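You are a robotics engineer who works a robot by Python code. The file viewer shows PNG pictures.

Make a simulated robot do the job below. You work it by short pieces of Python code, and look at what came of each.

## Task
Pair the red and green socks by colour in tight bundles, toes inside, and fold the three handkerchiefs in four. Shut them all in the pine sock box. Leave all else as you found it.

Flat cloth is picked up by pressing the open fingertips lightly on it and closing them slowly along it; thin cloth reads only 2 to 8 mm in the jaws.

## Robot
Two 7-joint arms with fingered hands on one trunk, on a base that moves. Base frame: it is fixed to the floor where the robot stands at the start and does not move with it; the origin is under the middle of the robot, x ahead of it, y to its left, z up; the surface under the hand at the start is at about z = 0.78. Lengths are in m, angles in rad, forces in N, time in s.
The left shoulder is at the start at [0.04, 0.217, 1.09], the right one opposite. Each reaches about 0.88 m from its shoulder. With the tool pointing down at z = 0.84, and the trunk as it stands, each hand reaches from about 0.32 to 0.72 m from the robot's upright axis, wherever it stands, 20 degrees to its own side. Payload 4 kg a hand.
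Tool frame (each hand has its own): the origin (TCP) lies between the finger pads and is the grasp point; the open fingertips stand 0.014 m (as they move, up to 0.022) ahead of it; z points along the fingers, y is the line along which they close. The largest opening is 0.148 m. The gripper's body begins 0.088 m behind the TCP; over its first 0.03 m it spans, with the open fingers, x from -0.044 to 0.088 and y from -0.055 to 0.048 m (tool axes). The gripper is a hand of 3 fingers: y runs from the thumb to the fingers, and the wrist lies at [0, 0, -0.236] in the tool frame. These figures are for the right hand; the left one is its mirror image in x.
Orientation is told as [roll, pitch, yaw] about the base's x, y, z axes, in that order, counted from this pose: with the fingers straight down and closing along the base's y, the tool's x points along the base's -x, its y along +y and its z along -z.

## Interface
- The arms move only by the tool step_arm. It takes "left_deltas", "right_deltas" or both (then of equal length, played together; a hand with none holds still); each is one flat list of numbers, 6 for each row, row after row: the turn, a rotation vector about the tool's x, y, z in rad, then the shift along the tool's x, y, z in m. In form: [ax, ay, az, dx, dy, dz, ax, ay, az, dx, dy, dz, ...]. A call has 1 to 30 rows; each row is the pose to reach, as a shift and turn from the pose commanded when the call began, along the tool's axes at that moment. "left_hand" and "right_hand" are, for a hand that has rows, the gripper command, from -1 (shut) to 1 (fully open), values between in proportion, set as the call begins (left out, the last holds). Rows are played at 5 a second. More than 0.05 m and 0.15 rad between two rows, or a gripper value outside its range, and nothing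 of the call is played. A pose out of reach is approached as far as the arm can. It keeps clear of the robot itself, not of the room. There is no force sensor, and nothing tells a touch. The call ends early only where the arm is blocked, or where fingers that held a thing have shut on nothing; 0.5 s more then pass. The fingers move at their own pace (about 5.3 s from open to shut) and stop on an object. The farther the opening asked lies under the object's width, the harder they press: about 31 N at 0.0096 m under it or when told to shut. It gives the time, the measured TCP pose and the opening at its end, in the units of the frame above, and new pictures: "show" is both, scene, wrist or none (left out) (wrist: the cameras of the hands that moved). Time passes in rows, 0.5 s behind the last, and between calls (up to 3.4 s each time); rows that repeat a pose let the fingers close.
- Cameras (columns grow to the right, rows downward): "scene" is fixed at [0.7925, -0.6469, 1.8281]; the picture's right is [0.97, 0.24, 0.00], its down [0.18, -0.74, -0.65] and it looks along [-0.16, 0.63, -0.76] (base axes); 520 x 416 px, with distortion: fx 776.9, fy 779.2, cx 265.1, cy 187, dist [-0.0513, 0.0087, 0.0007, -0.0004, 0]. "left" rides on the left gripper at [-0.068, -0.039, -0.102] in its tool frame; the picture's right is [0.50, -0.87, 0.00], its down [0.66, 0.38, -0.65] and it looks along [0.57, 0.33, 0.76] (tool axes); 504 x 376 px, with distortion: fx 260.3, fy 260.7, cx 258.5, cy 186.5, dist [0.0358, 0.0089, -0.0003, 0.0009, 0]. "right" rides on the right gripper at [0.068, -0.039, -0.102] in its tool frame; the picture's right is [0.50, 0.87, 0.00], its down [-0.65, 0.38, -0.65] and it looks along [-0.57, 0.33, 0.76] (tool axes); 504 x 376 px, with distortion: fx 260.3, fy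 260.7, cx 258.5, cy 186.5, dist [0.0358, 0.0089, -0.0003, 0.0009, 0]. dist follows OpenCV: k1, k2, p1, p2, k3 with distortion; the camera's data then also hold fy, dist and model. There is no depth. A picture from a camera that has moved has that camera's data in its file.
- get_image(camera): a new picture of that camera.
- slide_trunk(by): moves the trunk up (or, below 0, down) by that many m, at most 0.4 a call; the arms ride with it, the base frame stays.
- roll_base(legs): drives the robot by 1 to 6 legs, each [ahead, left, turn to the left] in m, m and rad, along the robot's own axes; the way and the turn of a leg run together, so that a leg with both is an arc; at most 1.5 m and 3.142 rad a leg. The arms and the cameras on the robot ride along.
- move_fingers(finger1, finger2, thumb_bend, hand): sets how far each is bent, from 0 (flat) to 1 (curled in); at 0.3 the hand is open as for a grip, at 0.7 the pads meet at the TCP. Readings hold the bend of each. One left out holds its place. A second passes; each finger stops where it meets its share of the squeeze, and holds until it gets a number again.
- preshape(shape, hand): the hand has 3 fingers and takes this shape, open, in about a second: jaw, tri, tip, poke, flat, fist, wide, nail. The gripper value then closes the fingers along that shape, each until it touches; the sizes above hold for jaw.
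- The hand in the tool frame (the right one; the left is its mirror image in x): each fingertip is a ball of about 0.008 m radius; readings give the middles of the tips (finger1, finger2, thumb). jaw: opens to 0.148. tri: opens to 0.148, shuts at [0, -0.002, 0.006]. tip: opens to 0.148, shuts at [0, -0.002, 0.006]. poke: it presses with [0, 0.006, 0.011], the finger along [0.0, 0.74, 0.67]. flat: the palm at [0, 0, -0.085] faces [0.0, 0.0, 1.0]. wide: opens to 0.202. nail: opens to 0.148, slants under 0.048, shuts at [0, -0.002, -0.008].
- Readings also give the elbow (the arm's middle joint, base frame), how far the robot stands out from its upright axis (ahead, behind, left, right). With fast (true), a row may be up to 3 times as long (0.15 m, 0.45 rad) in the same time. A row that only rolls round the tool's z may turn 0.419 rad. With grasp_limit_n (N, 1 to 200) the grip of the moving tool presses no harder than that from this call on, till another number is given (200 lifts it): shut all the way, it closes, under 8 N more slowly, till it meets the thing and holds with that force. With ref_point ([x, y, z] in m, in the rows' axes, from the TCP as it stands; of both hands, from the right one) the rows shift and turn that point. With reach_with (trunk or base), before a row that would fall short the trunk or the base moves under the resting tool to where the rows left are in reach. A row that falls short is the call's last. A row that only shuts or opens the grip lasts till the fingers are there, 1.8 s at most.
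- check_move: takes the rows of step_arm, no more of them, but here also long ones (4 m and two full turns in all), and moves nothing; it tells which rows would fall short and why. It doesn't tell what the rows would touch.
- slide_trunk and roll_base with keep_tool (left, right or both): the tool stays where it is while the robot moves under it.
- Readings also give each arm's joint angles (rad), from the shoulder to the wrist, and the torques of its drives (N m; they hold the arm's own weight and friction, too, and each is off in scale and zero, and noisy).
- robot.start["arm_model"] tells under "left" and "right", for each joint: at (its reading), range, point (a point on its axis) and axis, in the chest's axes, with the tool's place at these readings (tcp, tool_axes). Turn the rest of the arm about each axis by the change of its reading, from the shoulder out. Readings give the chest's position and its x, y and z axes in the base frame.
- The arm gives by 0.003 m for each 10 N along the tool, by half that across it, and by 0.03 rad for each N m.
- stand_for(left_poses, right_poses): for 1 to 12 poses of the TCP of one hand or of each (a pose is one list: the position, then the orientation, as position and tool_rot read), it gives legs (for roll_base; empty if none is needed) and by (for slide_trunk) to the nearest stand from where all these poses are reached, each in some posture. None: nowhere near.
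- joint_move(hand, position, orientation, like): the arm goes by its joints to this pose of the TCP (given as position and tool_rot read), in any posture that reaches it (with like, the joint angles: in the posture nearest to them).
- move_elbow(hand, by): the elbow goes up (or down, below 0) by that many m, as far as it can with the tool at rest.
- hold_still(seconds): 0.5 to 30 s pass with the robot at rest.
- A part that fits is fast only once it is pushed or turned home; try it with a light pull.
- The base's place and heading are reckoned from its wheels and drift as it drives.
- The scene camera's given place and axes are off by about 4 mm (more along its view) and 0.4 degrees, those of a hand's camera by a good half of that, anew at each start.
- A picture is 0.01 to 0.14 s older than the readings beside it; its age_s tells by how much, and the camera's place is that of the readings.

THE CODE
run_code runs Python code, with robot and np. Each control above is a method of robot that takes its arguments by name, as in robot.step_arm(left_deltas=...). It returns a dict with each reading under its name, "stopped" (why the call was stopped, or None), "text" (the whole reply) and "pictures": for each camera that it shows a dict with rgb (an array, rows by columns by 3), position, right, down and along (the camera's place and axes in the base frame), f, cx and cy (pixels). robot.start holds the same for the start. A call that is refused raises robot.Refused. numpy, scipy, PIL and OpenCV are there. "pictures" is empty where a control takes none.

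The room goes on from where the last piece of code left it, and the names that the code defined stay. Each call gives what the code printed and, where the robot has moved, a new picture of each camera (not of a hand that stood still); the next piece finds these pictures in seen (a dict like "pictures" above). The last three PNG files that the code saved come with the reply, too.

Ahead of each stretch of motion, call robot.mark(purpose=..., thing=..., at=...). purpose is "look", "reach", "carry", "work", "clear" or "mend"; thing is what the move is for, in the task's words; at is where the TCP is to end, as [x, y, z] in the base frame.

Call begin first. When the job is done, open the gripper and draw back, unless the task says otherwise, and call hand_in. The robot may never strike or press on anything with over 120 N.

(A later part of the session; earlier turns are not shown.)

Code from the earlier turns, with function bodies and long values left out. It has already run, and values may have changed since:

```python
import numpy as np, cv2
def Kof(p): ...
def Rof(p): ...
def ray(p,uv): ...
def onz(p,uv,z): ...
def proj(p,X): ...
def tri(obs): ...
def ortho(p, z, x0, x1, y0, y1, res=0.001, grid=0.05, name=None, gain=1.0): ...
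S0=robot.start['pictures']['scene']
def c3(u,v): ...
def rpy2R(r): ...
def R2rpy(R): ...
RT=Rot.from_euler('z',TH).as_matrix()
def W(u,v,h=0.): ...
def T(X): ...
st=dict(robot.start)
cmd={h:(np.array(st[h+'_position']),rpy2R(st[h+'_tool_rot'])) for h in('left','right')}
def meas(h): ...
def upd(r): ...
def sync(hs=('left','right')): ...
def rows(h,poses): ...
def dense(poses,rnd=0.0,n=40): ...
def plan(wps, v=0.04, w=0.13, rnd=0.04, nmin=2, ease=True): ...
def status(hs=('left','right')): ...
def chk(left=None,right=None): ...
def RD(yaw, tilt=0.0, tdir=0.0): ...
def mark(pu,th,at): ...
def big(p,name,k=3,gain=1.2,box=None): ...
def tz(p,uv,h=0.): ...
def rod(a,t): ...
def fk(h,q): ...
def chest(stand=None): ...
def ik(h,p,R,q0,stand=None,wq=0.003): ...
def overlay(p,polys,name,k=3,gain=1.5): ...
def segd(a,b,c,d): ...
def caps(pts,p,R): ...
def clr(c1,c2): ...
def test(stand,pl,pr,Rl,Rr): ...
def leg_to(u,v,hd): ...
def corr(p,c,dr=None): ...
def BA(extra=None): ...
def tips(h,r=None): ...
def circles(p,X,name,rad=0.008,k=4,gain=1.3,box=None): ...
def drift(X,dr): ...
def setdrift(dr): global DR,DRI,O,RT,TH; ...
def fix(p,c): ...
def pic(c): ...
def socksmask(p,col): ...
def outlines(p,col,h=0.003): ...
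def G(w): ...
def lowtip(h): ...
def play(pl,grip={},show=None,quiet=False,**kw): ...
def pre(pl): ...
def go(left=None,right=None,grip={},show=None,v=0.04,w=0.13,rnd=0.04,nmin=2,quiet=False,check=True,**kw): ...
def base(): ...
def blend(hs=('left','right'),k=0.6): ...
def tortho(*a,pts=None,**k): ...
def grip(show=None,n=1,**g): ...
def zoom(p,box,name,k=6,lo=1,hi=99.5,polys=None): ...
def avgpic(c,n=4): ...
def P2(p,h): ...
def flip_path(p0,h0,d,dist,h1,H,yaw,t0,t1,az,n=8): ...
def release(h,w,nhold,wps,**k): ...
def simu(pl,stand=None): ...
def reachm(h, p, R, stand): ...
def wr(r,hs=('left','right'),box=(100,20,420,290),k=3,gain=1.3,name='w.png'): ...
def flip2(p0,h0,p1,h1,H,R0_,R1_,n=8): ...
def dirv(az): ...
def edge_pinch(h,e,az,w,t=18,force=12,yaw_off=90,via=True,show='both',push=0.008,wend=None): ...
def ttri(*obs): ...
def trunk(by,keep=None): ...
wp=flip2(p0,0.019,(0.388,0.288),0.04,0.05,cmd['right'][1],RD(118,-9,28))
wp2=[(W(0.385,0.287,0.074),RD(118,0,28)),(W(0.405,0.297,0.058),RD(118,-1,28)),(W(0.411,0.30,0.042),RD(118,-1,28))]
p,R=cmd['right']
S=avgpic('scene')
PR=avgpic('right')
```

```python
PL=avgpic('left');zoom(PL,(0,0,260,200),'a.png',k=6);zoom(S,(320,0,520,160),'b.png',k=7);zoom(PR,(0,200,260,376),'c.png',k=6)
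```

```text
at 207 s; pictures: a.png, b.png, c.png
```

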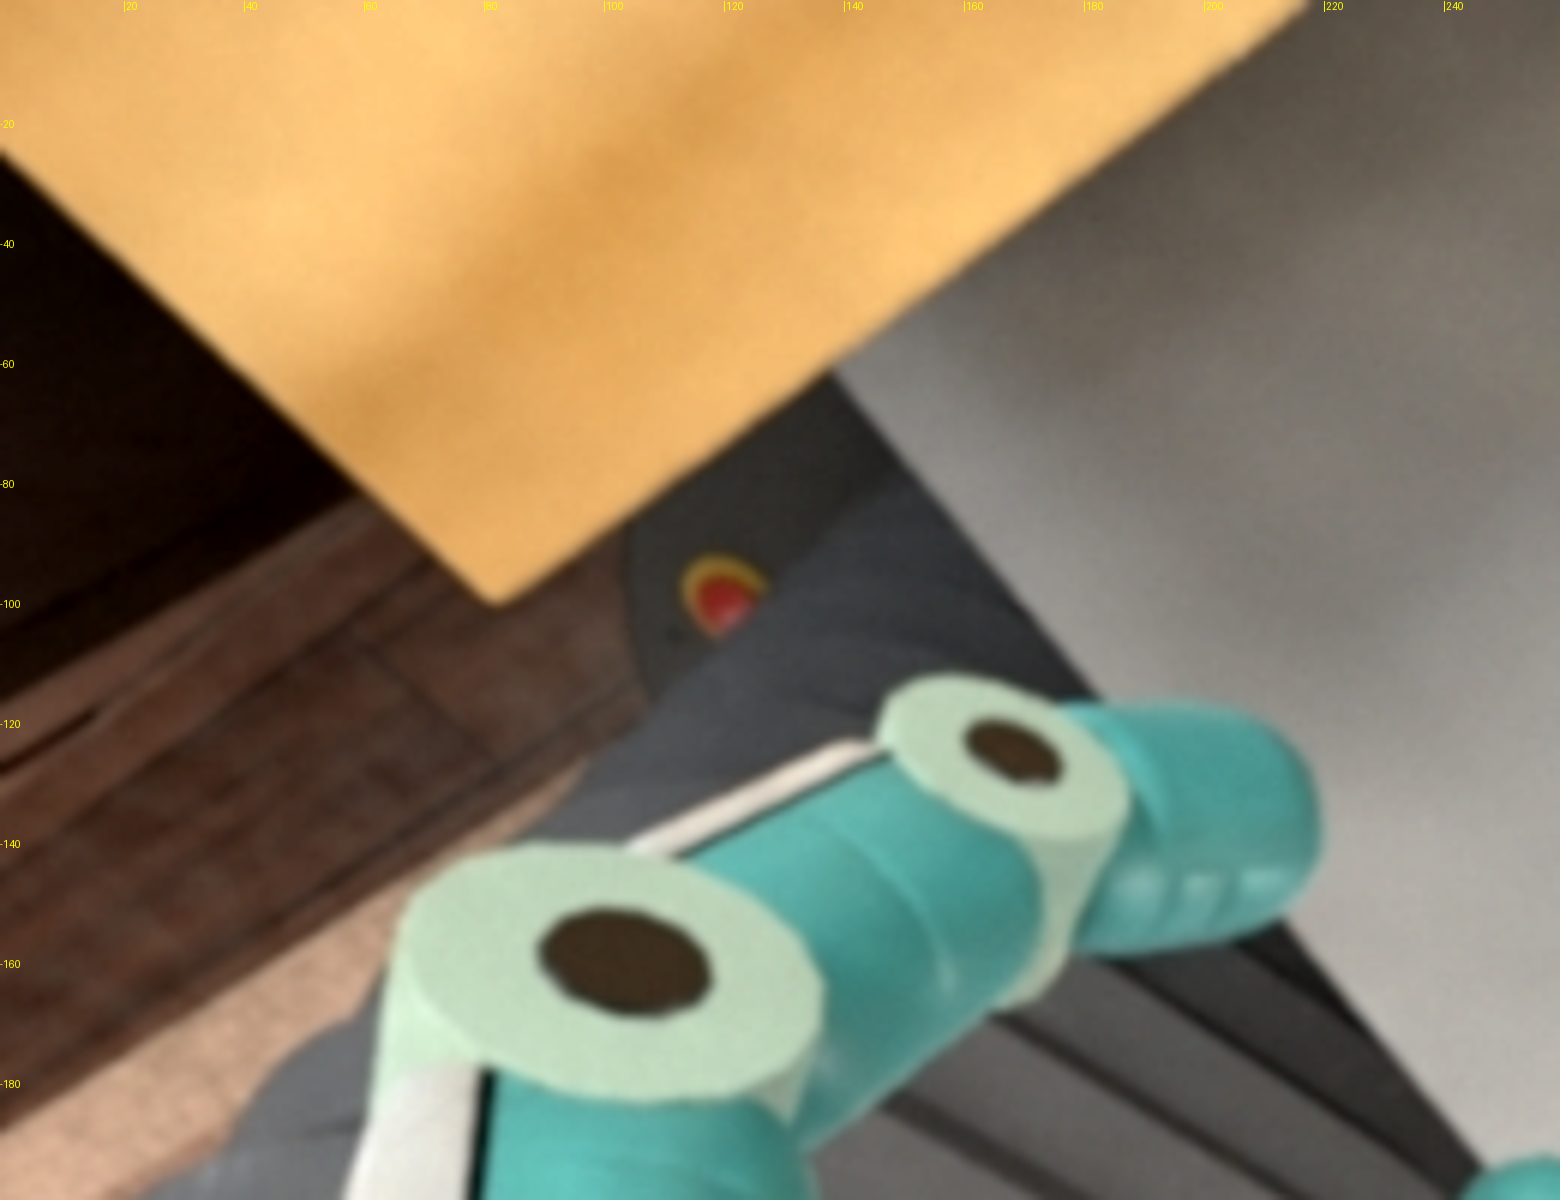

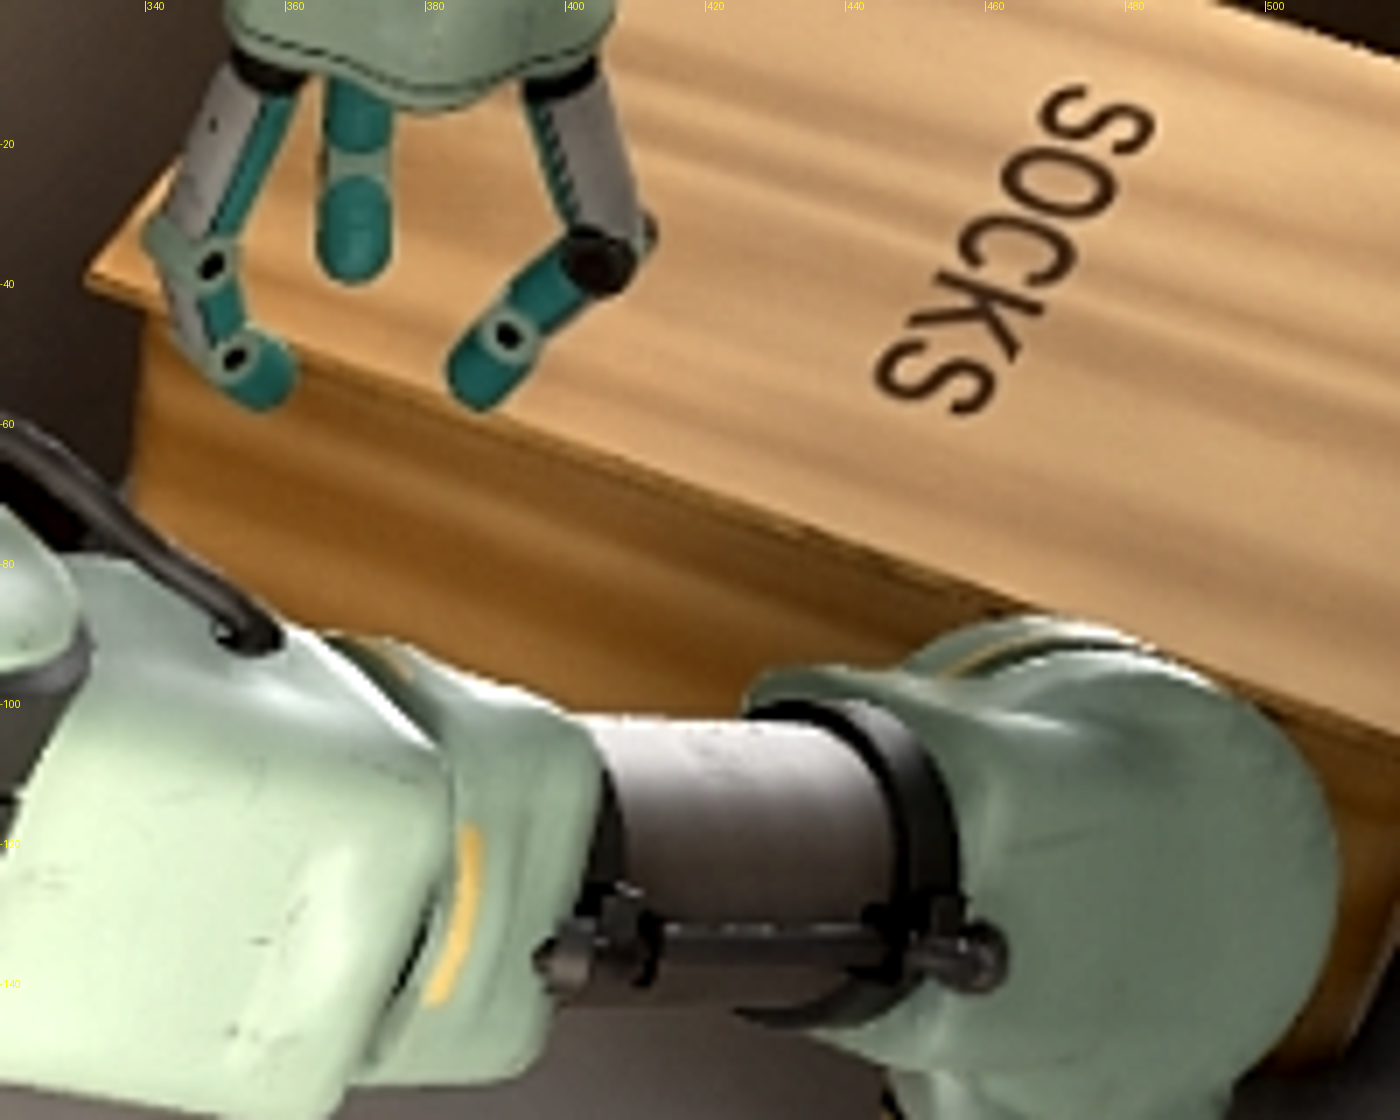

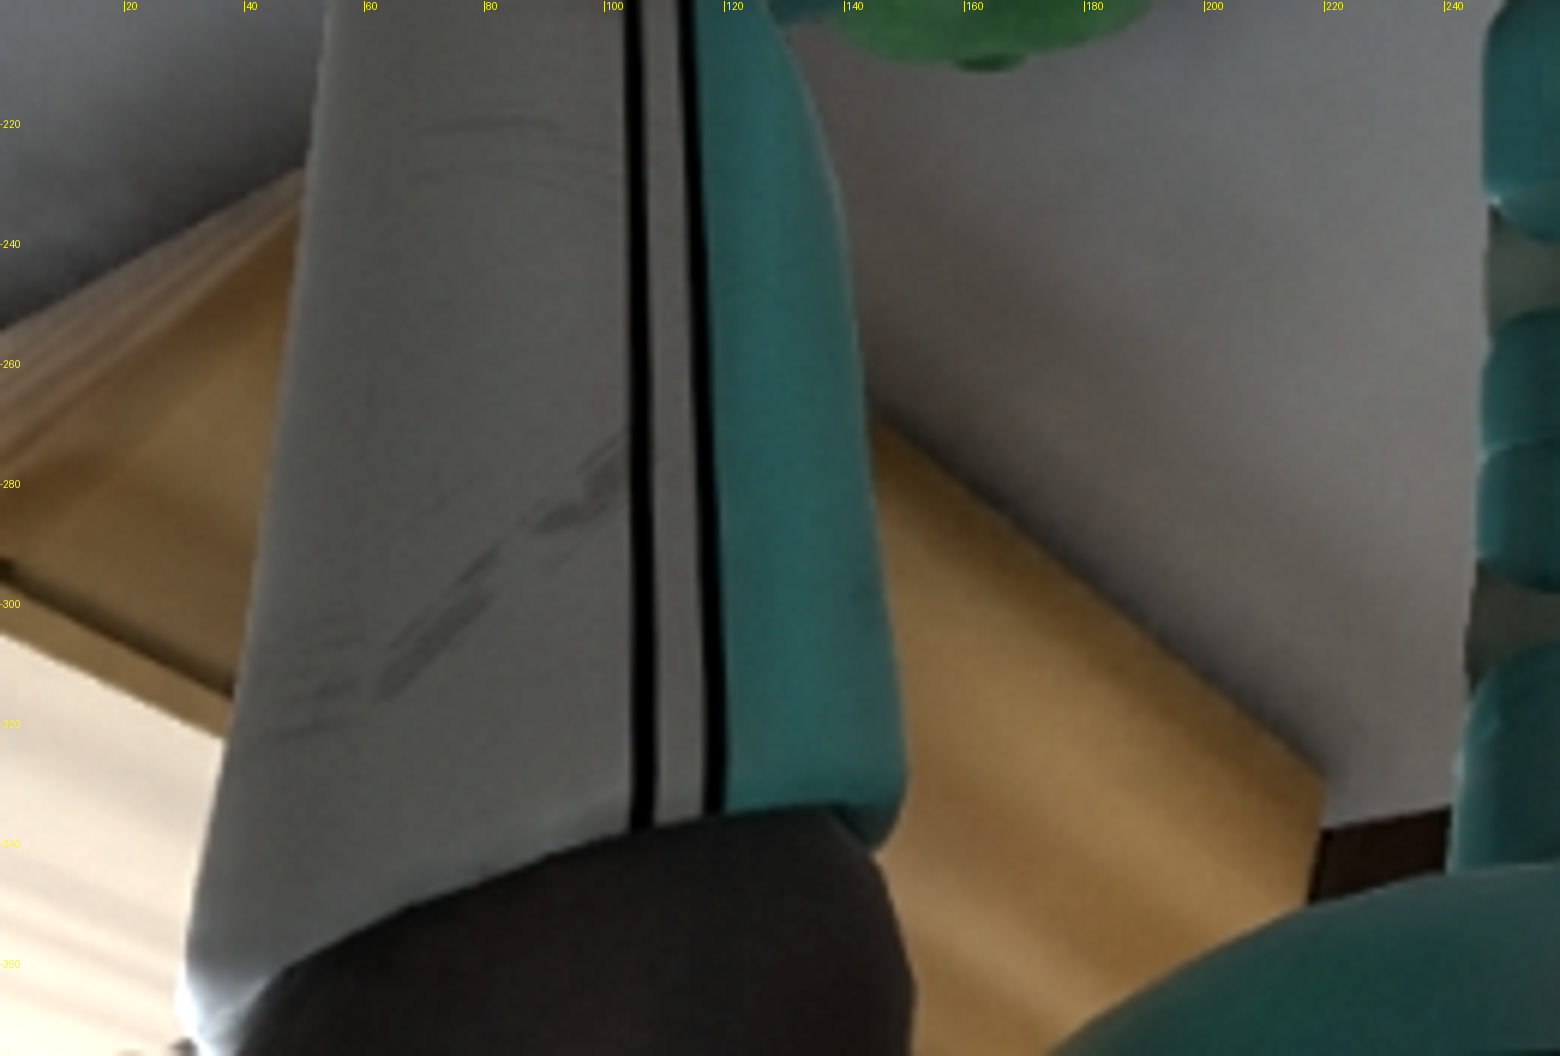

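```python
C1=ttri((S,(331.5,39)),(PL,(82,101)))
def onv(p,uv,v):
    o=T(p['position']);d=ray(p,uv)[0]@RT;return o+d*(v-o[1])/d[1]
def onu(p,uv,u):
    o=T(p['position']);d=ray(p,uv)[0]@RT;return o+d*(u-o[0])/d[0]
def fakecam(h,pos,R):
    ref=pic(h);p0,R0_=meas(h);q=dict(ref)
    q['position']=pos+R@R0_.T@(ref['position']-p0)
    for k in('right','down','along'): q[k]=R@R0_.T@ref[k]
    return q
Q=fakecam('right',W(0.3649-0.002,0.415,0.1306),RD(118,8,28))
vv=C1[1]
print('rear top',onv(Q,(28.5,258.5),vv),'rear bottom',onv(Q,(35,252.5),vv),'side edge',onv(Q,(190,362),vv),onv(Q,(197,359),vv))
print('PR top',onv(PR,(0,304.5),vv),onv(PR,(36,322),vv),'bottom',onv(PR,(0,296.5),vv),onv(PR,(38,316),vv))
print('front wall',onv(PR,(219.5,329),vv),onv(S,(339.5,45),vv),onv(S,(338,90),vv))
print('hinge',[onu(Q,(8,262),u) for u in(0.385,0.39,0.395)])
print('knob',tz(fix(S0,'scene'),c3(1150,25),C1[2]))
```

```text
[0.008  0.614  0.1272] [array([-0.1, -0.1]), array([ 0.5, -0.2])]
rear top [0.3778 0.614  0.1273] rear bottom [0.3777 0.614  0.1217] side edge [0.1888 0.614  0.1278] [0.1798 0.614  0.1216]
PR top [0.3642 0.614  0.1257] [0.3254 0.614  0.1256] bottom [0.3697 0.614  0.1201] [0.3278 0.614  0.1204]
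front wall [0.0353 0.614  0.0029] [0.0254 0.614  0.1196] [0.0307 0.614  0.009 ]
hinge [array([0.385 , 0.6167, 0.1346]), array([0.39  , 0.5788, 0.1501]), array([0.395 , 0.5409, 0.1656])]
knob [0.0532 0.7495 0.1272]
at 207 s; pictures: none, as the robot has not moved
```

```python
HG=np.array([0.381,0.122])
def lidpose(th,phi,rho,r_,vg,off=-0.0105):
    t=np.radians(th);f=np.radians(phi)
    er=np.array([-np.cos(t),np.sin(t)]);en=np.array([np.sin(t),np.cos(t)])
    F=HG+rho*er+off*en
    z=np.array([np.cos(f),-np.sin(f)]);y=np.array([-np.sin(f),-np.cos(f)])
    c=F-r_/2*y-0.006*z
    return W(c[0],vg,c[1]),RD(90,90-phi,0)
def lidseq(ths,vg,r_=0.03):
    return [lidpose(t,np.interp(t,[0,30,105],[35,38,62]),np.interp(t,[0,5,25,70,100],[0.364,0.364,0.352,0.345,0.336]),r_,vg) for t in ths]
for stand in[(-0.235,0.305,-4,1.335),(-0.235,0.305,-4,1.29)]:
  for vg in(0.68,):
    q=np.array(st['left_joint angles'])
    seq=[(W(0.05,0.62,0.3),RD(90,20,0)),(W(-0.03,vg,0.17),RD(90,50,0))]+lidseq([0,10,20,35,50,65,80,95,105,112],vg)
    for p,R in seq:
        q,er,pts=ik('left',p,R,q,stand);print(T(p),round(er*1000),np.round(q,2),'elbow',T(pts[3]))
    print()
```

```text
[0.05 0.62 0.3 ] 61 [ 1.58  1.6  -1.69  2.47 -2.16  1.54  0.47] elbow [-0.142   0.8816  0.5481]
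[-0.03  0.68  0.17] 39 [ 1.78  2.53 -2.53  2.47 -2.66  0.55  0.16] elbow [-0.4449  0.7617  0.4664]
[0.0207 0.68   0.1272] 70 [ 2.02  2.53 -2.53  2.31 -2.32  0.67 -0.24] elbow [-0.4168  0.7598  0.4029]
[0.0276 0.68   0.19  ] 33 [ 1.98  2.53 -2.53  2.47 -2.66  0.68  0.1 ] elbow [-0.4227  0.7602  0.4134]
[0.0481 0.68   0.2491] 33 [ 2.    2.51 -2.51  2.47 -2.66  0.57  0.17] elbow [-0.4166  0.7639  0.4097]
[0.0928 0.68   0.3298] 54 [ 1.86  2.17 -2.07  2.47 -2.28  0.77  0.23] elbow [-0.3335  0.8462  0.4855]
[0.1554 0.68   0.3968] 30 [ 1.95  1.79 -1.79  2.47 -2.33  1.36  0.41] elbow [-0.2047  0.8828  0.5263]
[0.2328 0.68   0.4453] 0 [ 2.01  1.51 -1.74  2.33 -2.38  1.55  0.48] elbow [-0.1122  0.8765  0.5685]
[0.3199 0.68   0.4707] 0 [ 2.    1.27 -1.73  1.96 -2.25  1.55  0.33] elbow [-0.0349  0.8478  0.6046]
[0.4097 0.68   0.472 ] 0 [ 1.93  1.02 -1.73  1.5  -2.12  1.51  0.13] elbow [0.0394 0.7983 0.6233]
[0.4682 0.68   0.4616] 0 [ 1.86  0.83 -1.72  1.12 -2.03  1.5  -0.06] elbow [0.0904 0.7482 0.6245]
[0.5076 0.68   0.4498] 0 [ 1.8   0.69 -1.69  0.83 -1.98  1.46 -0.2 ] elbow [0.1219 0.7073 0.6164]

[0.05 0.62 0.3 ] 61 [ 1.69  1.59 -1.57  2.47 -2.06  1.75  0.39] elbow [-0.1375  0.8811  0.5094]
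[-0.03  0.68  0.17] 28 [ 1.68  2.53 -2.53  2.47 -2.78  0.32  0.38] elbow [-0.4522  0.7622  0.4501]
[0.0207 0.68   0.1272] 44 [ 1.96  2.53 -2.53  2.43 -2.57  0.63  0.03] elbow [-0.4252  0.7604  0.3731]
[0.0276 0.68   0.19  ] 28 [ 1.91  2.53 -2.53  2.47 -2.71  0.47  0.24] elbow [-0.4318  0.7608  0.3867]
[0.0481 0.68   0.2491] 52 [ 1.73  2.35 -2.31  2.47 -2.54  0.35  0.38] elbow [-0.3991  0.8092  0.4474]
[0.0928 0.68   0.3298] 60 [ 1.56  2.1  -1.67  2.47 -2.03  0.78  0.23] elbow [-0.3211  0.8579  0.5048]
[0.1554 0.68   0.3968] 25 [ 1.65  1.75 -1.33  2.47 -2.23  1.45  0.41] elbow [-0.1963  0.884   0.5108]
[0.2328 0.68   0.4453] 0 [ 1.75  1.47 -1.3   2.29 -2.34  1.74  0.35] elbow [-0.0981  0.8732  0.5262]
[0.3199 0.68   0.4707] 0 [ 1.81  1.23 -1.35  1.9  -2.34  1.81  0.15] elbow [-0.0176  0.8409  0.5489]
[0.4097 0.68   0.472 ] 0 [ 1.81  0.98 -1.4   1.44 -2.31  1.79 -0.05] elbow [0.0536 0.7893 0.5667]
[0.4682 0.68   0.4616] 0 [ 1.8   0.79 -1.43  1.04 -2.28  1.75 -0.23] elbow [0.1008 0.7366 0.575 ]
[0.5076 0.68   0.4498] 0 [ 1.78  0.64 -1.41  0.73 -2.25  1.68 -0.36] elbow [0.1302 0.6917 0.5753]
at 207 s; pictures: none, as the robot has not moved
```

```python
def sidepose(th,rho,r_,vt,az=0.,pitch=0.,off=-0.0105):
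    # thumb ball centre at radius rho, off below the hinge plane, at v=vt; az: tool swung in the lid plane toward the front edge (+), pitch: fingers pointing down onto the lid (+)
    t=np.radians(th);er=np.array([-np.cos(t),0,np.sin(t)]);en=np.array([np.sin(t),0,np.cos(t)]);ev=np.array([0,1.,0])
    a=np.radians(az);p=np.radians(pitch)
    zi=np.cos(a)*ev+np.sin(a)*er
    z=np.cos(p)*zi-np.sin(p)*en;y=np.sin(p)*zi+np.cos(p)*en;x=np.cross(y,z)
    Th=np.array([HG[0],vt,HG[1]])+rho*er+off*en
    c=Th+r_*y-0.006*z
    return W(*c),RT@np.c_[x,y,z]
def sideseq(ths,r_=0.026):
    return [sidepose(t,np.interp(t,[0,8,25,100],[0.365,0.365,0.335,0.27]),r_,np.interp(t,[0,8,25],[0.631,0.631,0.64]),np.interp(t,[0,30,105],[8,15,15]),np.interp(t,[0,50,105],[20,5,-20])) for t in ths]
for stand in[None,(-0.235,0.315,0,1.245)]:
    q=np.array(st['right_joint angles'])
    seq=[(W(0.2,0.42,0.2),RD(40,25,90)),(W(0.06,0.52,0.17),RD(8,55,95))]+sideseq([0,10,20,35,50,65,80,95,105,115])
    for p,R in seq:
        q,er,pts=ik('right',p,R,q,stand);print(T(p),round(er*1000),np.round(q,2),'elbow',T(pts[3]),'wrist',T(pts[5]))
    print()
print(sideseq([0])[0][1].T@RD(8,70,98))
```

```text
[0.2  0.42 0.2 ] 0 [ 1.51  0.8  -1.64  2.09 -2.03  1.23  2.14] elbow [0.1782 0.0434 0.4423] wrist [0.2002 0.3204 0.4137]
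[0.06 0.52 0.17] 0 [ 0.75  0.67 -1.21  2.35 -2.57  1.03  2.96] elbow [0.1087 0.0559 0.2486] wrist [0.077  0.3277 0.3052]
[0.0155 0.6342 0.138 ] 0 [ 0.56  0.38 -1.23  2.06 -2.61  0.7   2.92] elbow [0.0592 0.1399 0.1708] wrist [0.0463 0.4149 0.2187]
[0.0275 0.6339 0.2007] 0 [ 0.66  0.4  -1.16  2.09 -2.31  0.69  2.94] elbow [0.0873 0.1412 0.1938] wrist [0.0791 0.4122 0.2616]
[0.0633 0.6378 0.2548] 0 [ 0.72  0.39 -1.03  2.01 -1.92  0.7   2.8 ] elbow [0.104  0.1491 0.2086] wrist [0.1298 0.4147 0.2914]
[0.1233 0.6384 0.3222] 0 [ 0.73  0.33 -0.82  1.85 -1.57  0.82  2.7 ] elbow [0.11   0.1702 0.2124] wrist [0.1947 0.4139 0.3196]
[0.1924 0.6364 0.3715] 0 [ 0.78  0.28 -0.68  1.69 -1.42  0.85  2.8 ] elbow [0.1201 0.1892 0.2227] wrist [0.2471 0.4096 0.3382]
[0.2687 0.6334 0.3991] 0 [ 0.81  0.24 -0.6   1.53 -1.31  0.79  2.96] elbow [0.1273 0.2047 0.2318] wrist [0.2876 0.4059 0.3406]
[0.3456 0.6305 0.4049] 0 [ 0.97  0.33 -0.84  1.37 -0.77  0.49  2.96] elbow [0.1593 0.1864 0.2776] wrist [0.3213 0.4055 0.3393]
[0.4175 0.6277 0.3909] 0 [ 1.09  0.35 -1.01  1.21 -0.34  0.33  2.96] elbow [0.1772 0.1901 0.3123] wrist [0.3498 0.4083 0.3377]
[0.4614 0.626  0.3761] 0 [ 1.19  0.34 -1.16  1.09 -0.03  0.25  2.96] elbow [0.1883 0.1986 0.3405] wrist [0.3686 0.412  0.3416]
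[0.5043 0.626  0.3583] 0 [ 1.34  0.27 -1.45  0.78  0.25  0.44  2.96] elbow [0.198  0.2311 0.3817] wrist [0.4068 0.4121 0.3404]

[0.2  0.42 0.2 ] 0 [ 1.48  0.23 -1.61  1.76 -2.01  1.29  2.05] elbow [0.1611 0.0441 0.4278] wrist [0.2002 0.3204 0.4136]
[0.06 0.52 0.17] 0 [ 0.83  0.18 -1.33  2.05 -2.52  1.14  2.78] elbow [0.0761 0.0608 0.2226] wrist [0.0769 0.3277 0.3052]
[0.0155 0.6342 0.138 ] 0 [ 0.6  -0.04 -1.36  1.72 -2.42  0.76  2.63] elbow [0.0131 0.1425 0.1661] wrist [0.0463 0.4149 0.2187]
[0.0275 0.6339 0.2007] 0 [ 0.67 -0.06 -1.26  1.74 -2.18  0.83  2.62] elbow [0.0337 0.1479 0.1831] wrist [0.0792 0.4121 0.2616]
[0.0633 0.6378 0.2548] 0 [ 0.72 -0.11 -1.12  1.63 -1.92  0.91  2.52] elbow [0.0484 0.1637 0.1996] wrist [0.1299 0.4147 0.2913]
[0.1233 0.6384 0.3222] 0 [ 0.77 -0.19 -0.93  1.45 -1.68  1.02  2.48] elbow [0.0619 0.1887 0.2212] wrist [0.1948 0.4139 0.3196]
[0.1924 0.6364 0.3715] 0 [ 0.84 -0.25 -0.77  1.25 -1.56  1.05  2.57] elbow [0.0758 0.2089 0.2466] wrist [0.2472 0.4096 0.3382]
[0.2687 0.6334 0.3991] 0 [ 0.9  -0.32 -0.63  1.04 -1.47  1.    2.69] elbow [0.0842 0.2279 0.2697] wrist [0.2876 0.4058 0.3407]
[0.3456 0.6305 0.4049] 0 [ 1.   -0.36 -0.56  0.79 -1.34  0.9   2.81] elbow [0.0977 0.2417 0.303 ] wrist [0.3212 0.4054 0.3395]
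[0.4175 0.6277 0.3909] 1 [ 1.22 -0.36 -0.92  0.42 -0.61  0.73  2.76] elbow [0.1196 0.2491 0.3648] wrist [0.3481 0.4077 0.3386]
[0.4614 0.626  0.3761] 13 [ 1.34 -0.36 -1.42  0.33  0.09  0.58  2.81] elbow [0.1237 0.2545 0.3908] wrist [0.3528 0.4086 0.3476]
[0.5043 0.626  0.3583] 41 [ 1.4  -0.36 -1.74  0.31  0.47  0.49  2.96] elbow [0.1259 0.2544 0.4016] wrist [0.3572 0.4036 0.3536]

[[ 1.  0. -0.]
 [-0.  1. -0.]
 [ 0. -0.  1.]]
at 207 s; pictures: none, as the robot has not moved
```

```python
pre0=sidepose(0,0.366,0.028,0.585,8,20,off=-0.014)
wl=[(W(0.02,0.66,0.235),RD(110)),(W(-0.06,0.78,0.22),RD(140)),(W(-0.075,0.81,0.21),RD(150))]
wr_=[(W(0.26,0.33,0.17),RD(75,15,80)),(W(0.09,0.47,0.16),RD(25,50,95)),pre0]
pl=plan({'left':wl,'right':wr_},v=0.035,w=0.11,rnd=0.06);print(len(pl['left']),pre(pl));simu(pl)
full={'right':pl['right'][::2]+[pre0]+sideseq(np.linspace(0,110,12))};full['left']=(pl['left'][::2]+[wl[-1]]*20)[:len(full['right'])]
print(len(full['right']),pre(full))
```

```text
24 True
[(0, 0, 267), (0, 0, 274), (0, 0, 282), (0, 0, 289), (0, 0, 297), (0, 0, 303), (0, 0, 303), (0, 0, 303), (0, 0, 303), (0, 0, 303), (0, 0, 303), (0, 0, 303), (0, 0, 303), (0, 0, 303), (0, 0, 303), (0, 0, 303), (0, 0, 303), (0, 0, 303), (0, 0, 296), (0, 0, 286), (0, 0, 271), (0, 0, 255), (0, 0, 243), (0, 0, 238)]
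{'left': array([ 1.5267,  1.3915, -1.5579,  2.4097, -2.2197,  1.8928,  1.1516]), 'right': array([ 0.5566,  0.5204, -1.262 ,  2.1562, -2.5953,  0.6329,  2.962 ])}
right hand would fall short: row 21 (row 21: the arm is stretched; short by 0.045 m and 5.131 rad; another posture of the arm reaches the last pose; with reach_with the robot looks for a place from which the rows are in reach)
25 False
at 207 s; pictures: scene
```

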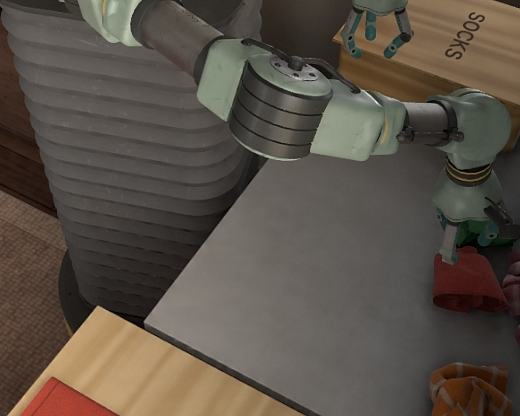

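```python
mark('reach','sock box lid',pre0[0])
r=play(pl,grip={'right':G(0.04)},show='both')
print(T(tips('right')))
lidbox=lambda th=0:[[W(HG[0]-rho*np.cos(np.radians(th))+o*np.sin(np.radians(th)),v,HG[1]+rho*np.sin(np.radians(th))+o*np.cos(np.radians(th))) for rho,v in[(0.003,0.614),(0.373,0.614),(0.373,0.885),(0.003,0.885),(0.003,0.614)]] for o in(0.0045,-0.0015)]
def densepoly(P,n=30):
    P=np.array(P);return np.concatenate([np.linspace(a,b,n) for a,b in zip(P[:-1],P[1:])])
PR=avgpic('right');PL=avgpic('left')
polys=[densepoly(x) for x in lidbox()]+[densepoly([W(0.028,0.614,0),W(0.028,0.614,0.12),W(0.028,0.885,0.12)])]
zoom(PR,(0,0,504,376),'a.png',k=3,polys=polys);zoom(PL,(0,0,504,376),'b.png',k=3,polys=polys);big(r['pictures']['scene'],'c.png',k=5,box=(240,0,440,160))
```

```text
left T [-0.0774  0.8094  0.213 ] err mm [-2.4  0.1  3. ] rot err 0.003 w 0.044 q [1.517, 1.389, -1.545, 2.431, -2.229, 1.906, 1.169] elb [-0.3145  0.9537  0.457 ]
right T [0.0137 0.5882 0.1375] err mm [-0.9 -0.5  1.1] rot err 0.003 w 0.039 q [0.365, 0.459, -1.028, 2.161, -2.487, 0.801, 2.637] elb [0.004  0.0836 0.151 ]
[[-0.0123  0.5953  0.1482]
 [ 0.0358  0.6015  0.1485]
 [ 0.0134  0.5849  0.109 ]]
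at 212 s; pictures: scene, right, left, a.png, b.png, c.png
```

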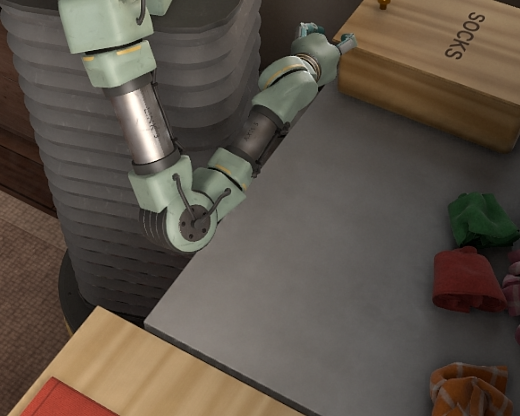

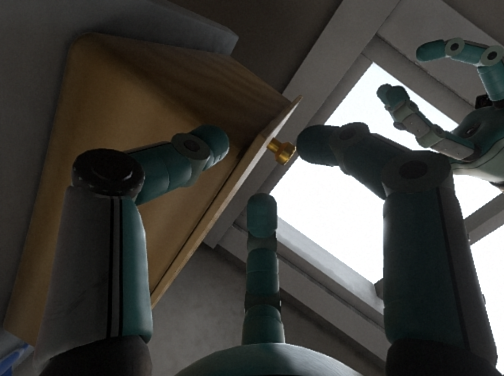

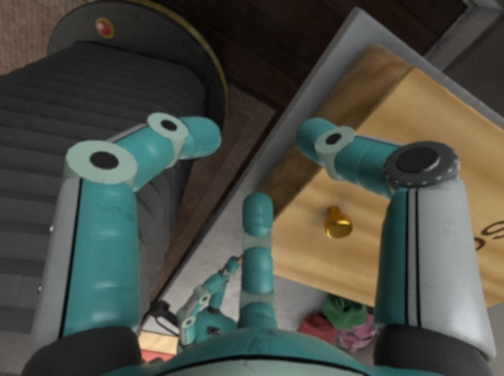

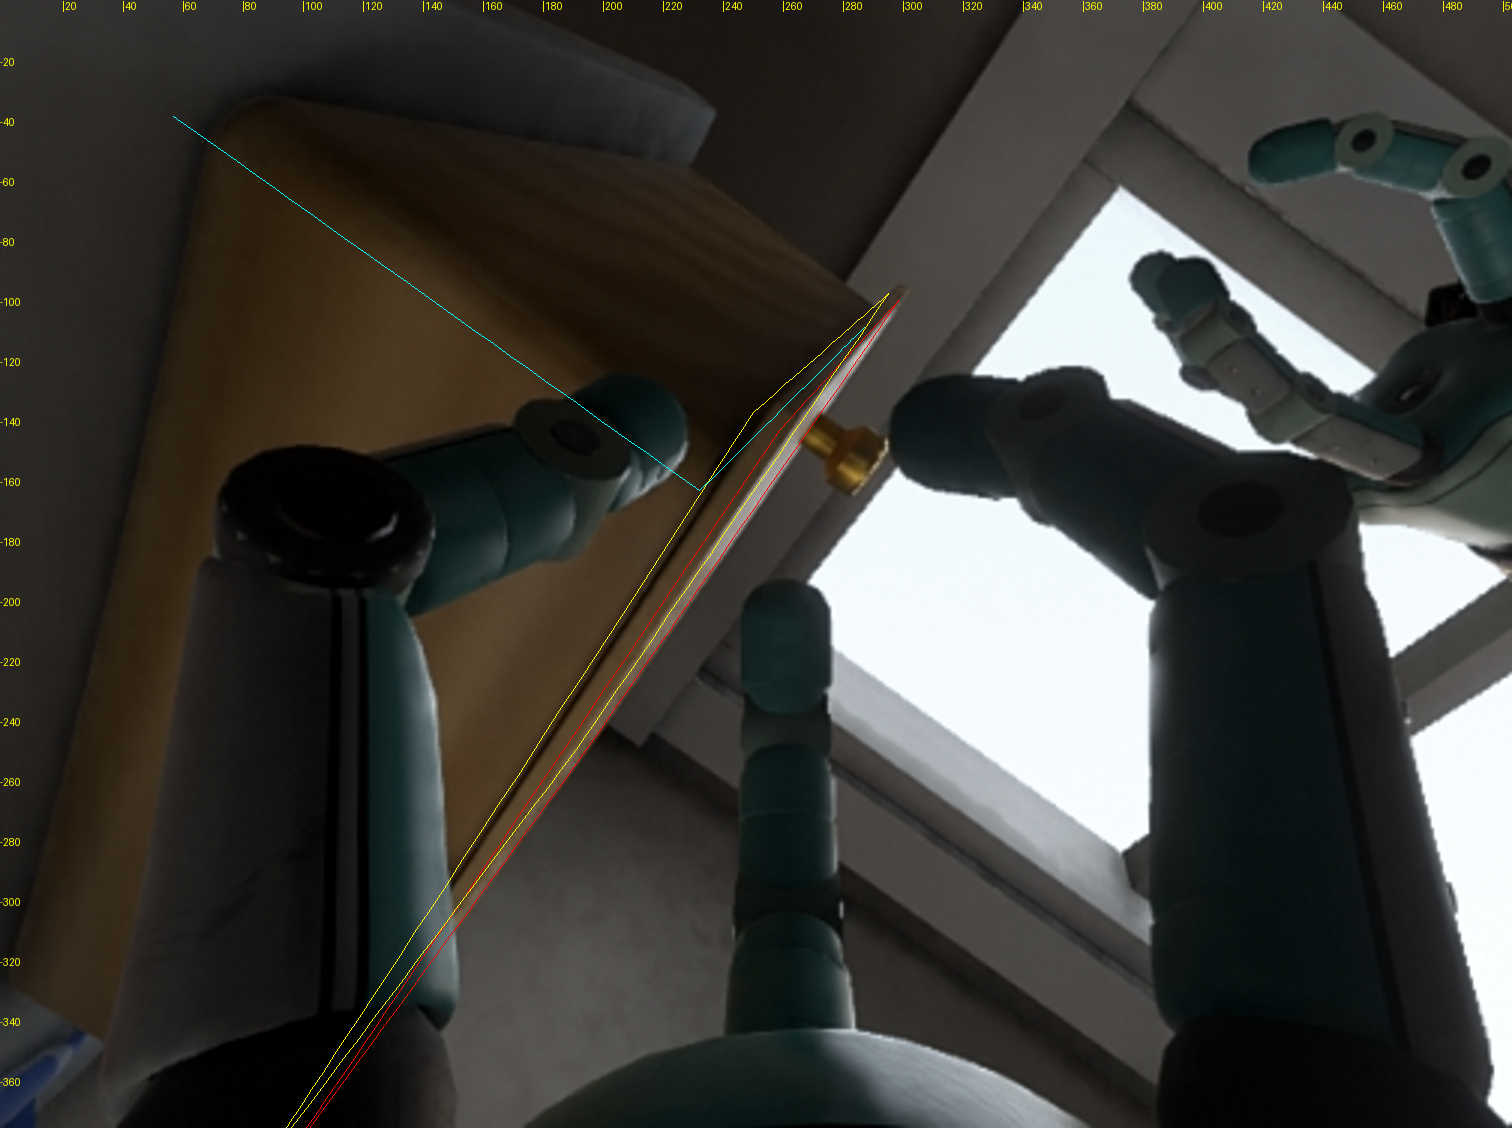

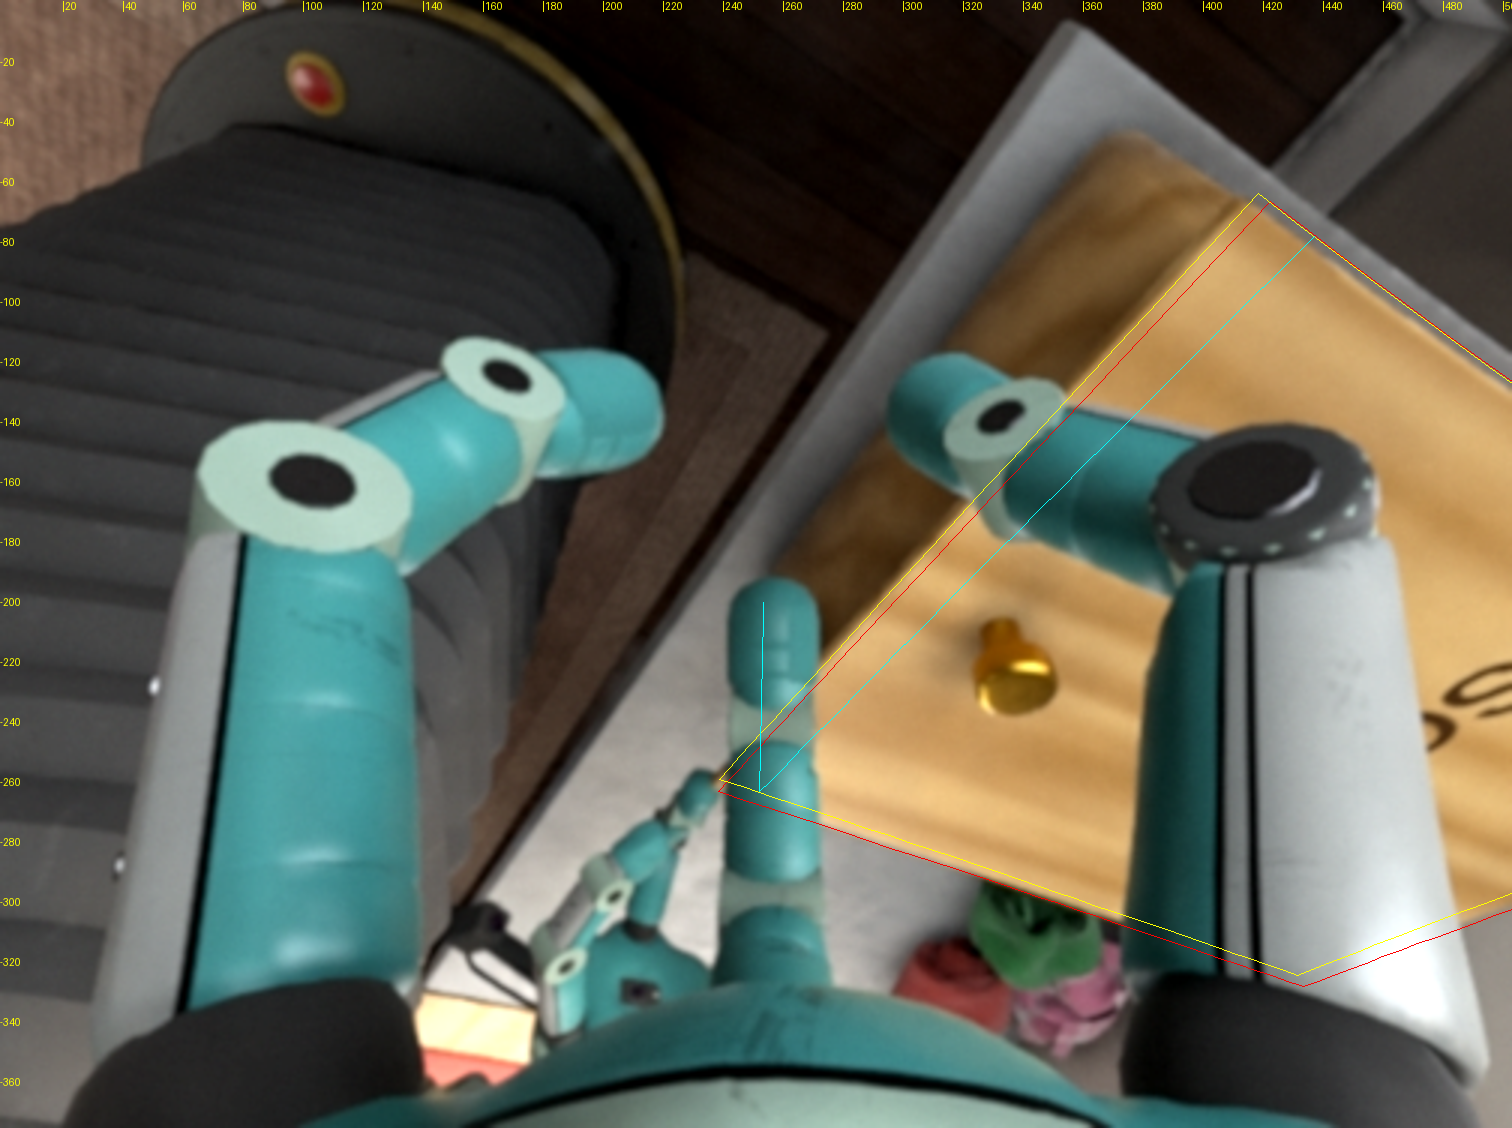

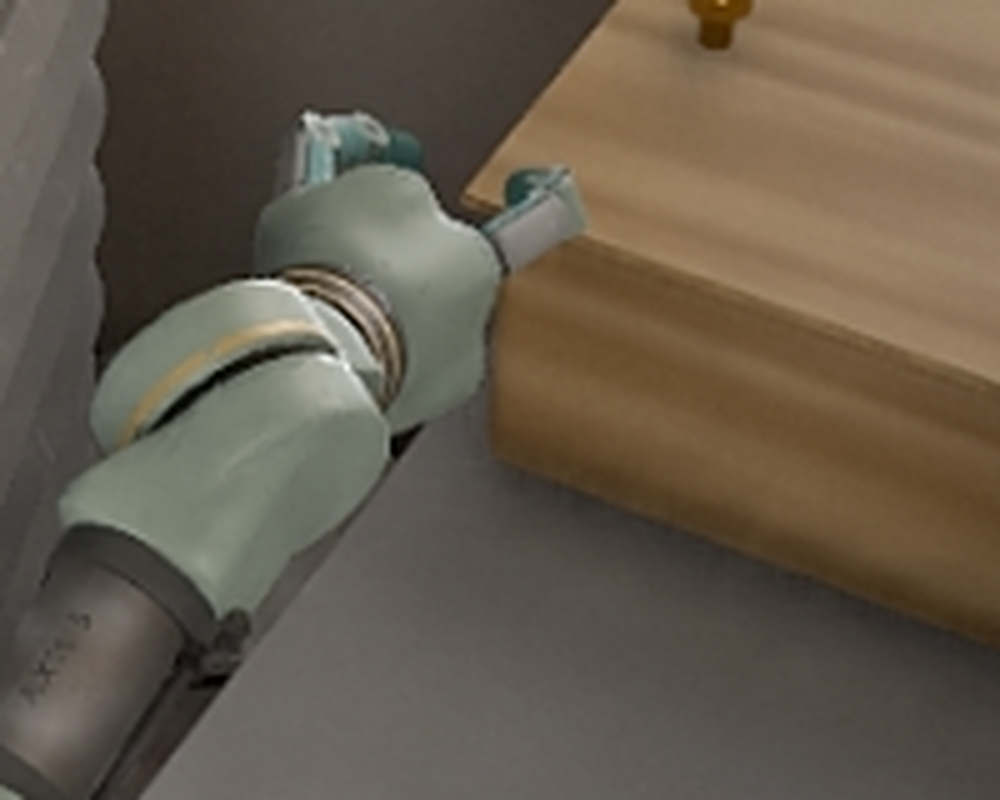

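```python
q=dict(PR);q['rgb']=np.clip(255*(PR['rgb']/255.)**0.5,0,255).astype(np.uint8)
zoom(q,(190,70,320,200),'a.png',k=11)
print('wall foot L',tz(PL,(259,188)),tz(PL,(316,108)),tz(PL,(362,48)))
print('wall foot R',tz(PR,(110,36)),tz(PR,(200,49)),tz(PR,(60,90)),tz(PR,(30,235)))
print('table edge L',tz(PL,(353,8)),tz(PL,(250,164)),tz(PL,(160,298)),tz(PL,(420,53)))
print('lid front L',[tz(PL,x,0.1265) for x in[(272,217),(352,136),(415,68)]])
ttri((PR,(300,97)),(PL,(415,68)))
```

```text
wall foot L [0.0214 0.6418 0.    ] [0.0168 0.7931 0.    ] [0.0174 0.8707 0.    ]
wall foot R [0.0213 0.6513 0.    ] [0.0175 0.7923 0.    ] [0.0612 0.6223 0.    ] [0.2125 0.6269 0.    ]
table edge L [-0.0162  0.8919  0.    ] [-0.0137  0.6757  0.    ] [-0.0103  0.2082  0.    ] [0.0755 0.8973 0.    ]
lid front L [array([-0.0011,  0.7082,  0.1265]), array([0.004 , 0.8227, 0.1265]), array([0.004 , 0.8819, 0.1265])]
[0.0042 0.8819 0.1256] [array([-0. ,  0.3]), array([-0.4, -0.4])]
at 212 s; pictures: a.png
```

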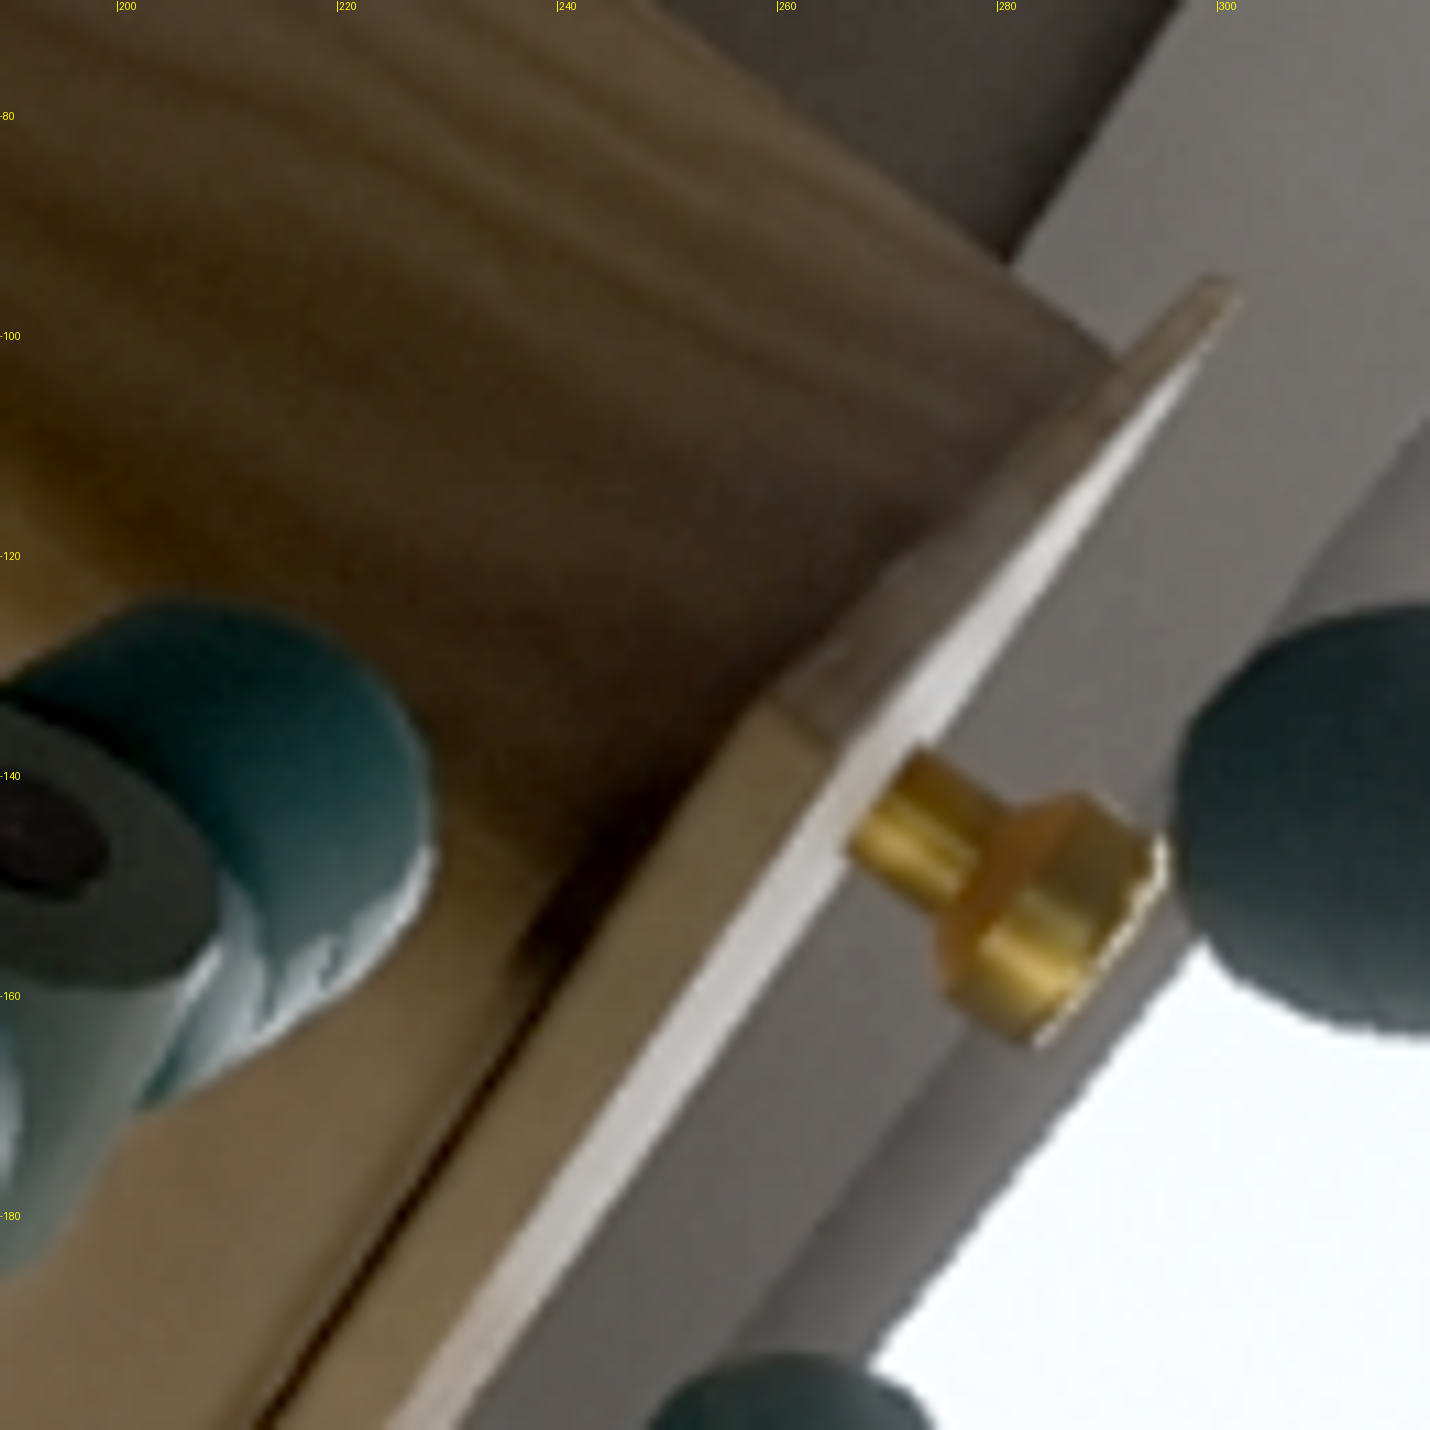

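```python
C1=ttri((PR,(265,137.5)),(S,(331.5,39)));print(onv(PR,(265,137.5),0.614),onv(PR,(258.5,133),0.614),onv(PR,(258.5,133),C1[1]))
print('wall top corner',onv(PR,(237,155),0.62),onu(PR,(291,102),0.019))
def sideseq(ths,r_=0.028):
    return [sidepose(t,np.interp(t,[0,4,20,100],[0.3725,0.3725,0.335,0.27]),r_,np.interp(t,[0,4,20],[0.630,0.630,0.641]),np.interp(t,[0,30,105],[8,15,15]),np.interp(t,[0,50,105],[20,5,-20])) for t in ths]
ins=[sidepose(0,0.3725,0.028,0.60,8,20,off=-0.014),sidepose(0,0.3725,0.028,0.630,8,20,off=-0.014)]
for m in(100,108,115): print(m,pre({'right':ins+sideseq(np.linspace(0,m,24))}))
```

```text
[0.0058 0.6169 0.1261] [array([-3.2,  0.8]), array([-0.5, -0.9])]
[0.0033 0.614  0.1274] [0.0034 0.614  0.123 ] [0.0043 0.6169 0.1228]
wall top corner [0.0247 0.62   0.1189] [0.019  0.8967 0.1181]
100 True
108 True
115 True
at 212 s; pictures: scene
```

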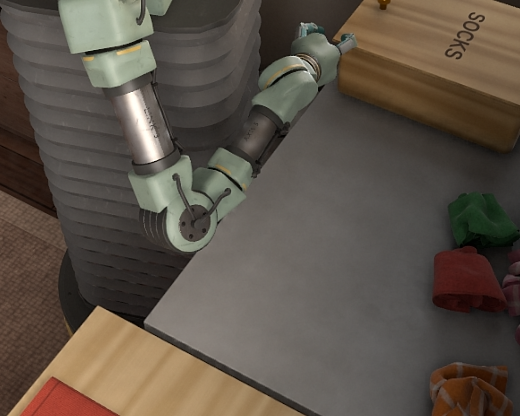

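```python
mark('work','sock box lid',sideseq([25])[0][0])
r=go(right=ins+sideseq([1,3,5,10,15,20,25]),v=0.014,w=0.06,rnd=0.004,show='both');print(st['right_joint torques'])
PR=avgpic('right');PL=avgpic('left')
polys=[densepoly(x) for x in lidbox(25)]
zoom(PR,(0,0,504,376),'a.png',k=3,polys=polys);zoom(PL,(0,0,504,376),'b.png',k=3,polys=polys)
```

```text
right T [0.0877 0.6414 0.2788] err mm [-0.9  0.5  0.5] rot err 0.003 w 0.0395 q [0.579, 0.258, -0.737, 1.936, -1.901, 1.012, 2.597] elb [0.0597 0.1692 0.175 ]
[13.22, -0.9, 5.27, 5.42, 0.24, -0.73, -0.1]
at 216 s; pictures: scene, right, a.png, b.png
```

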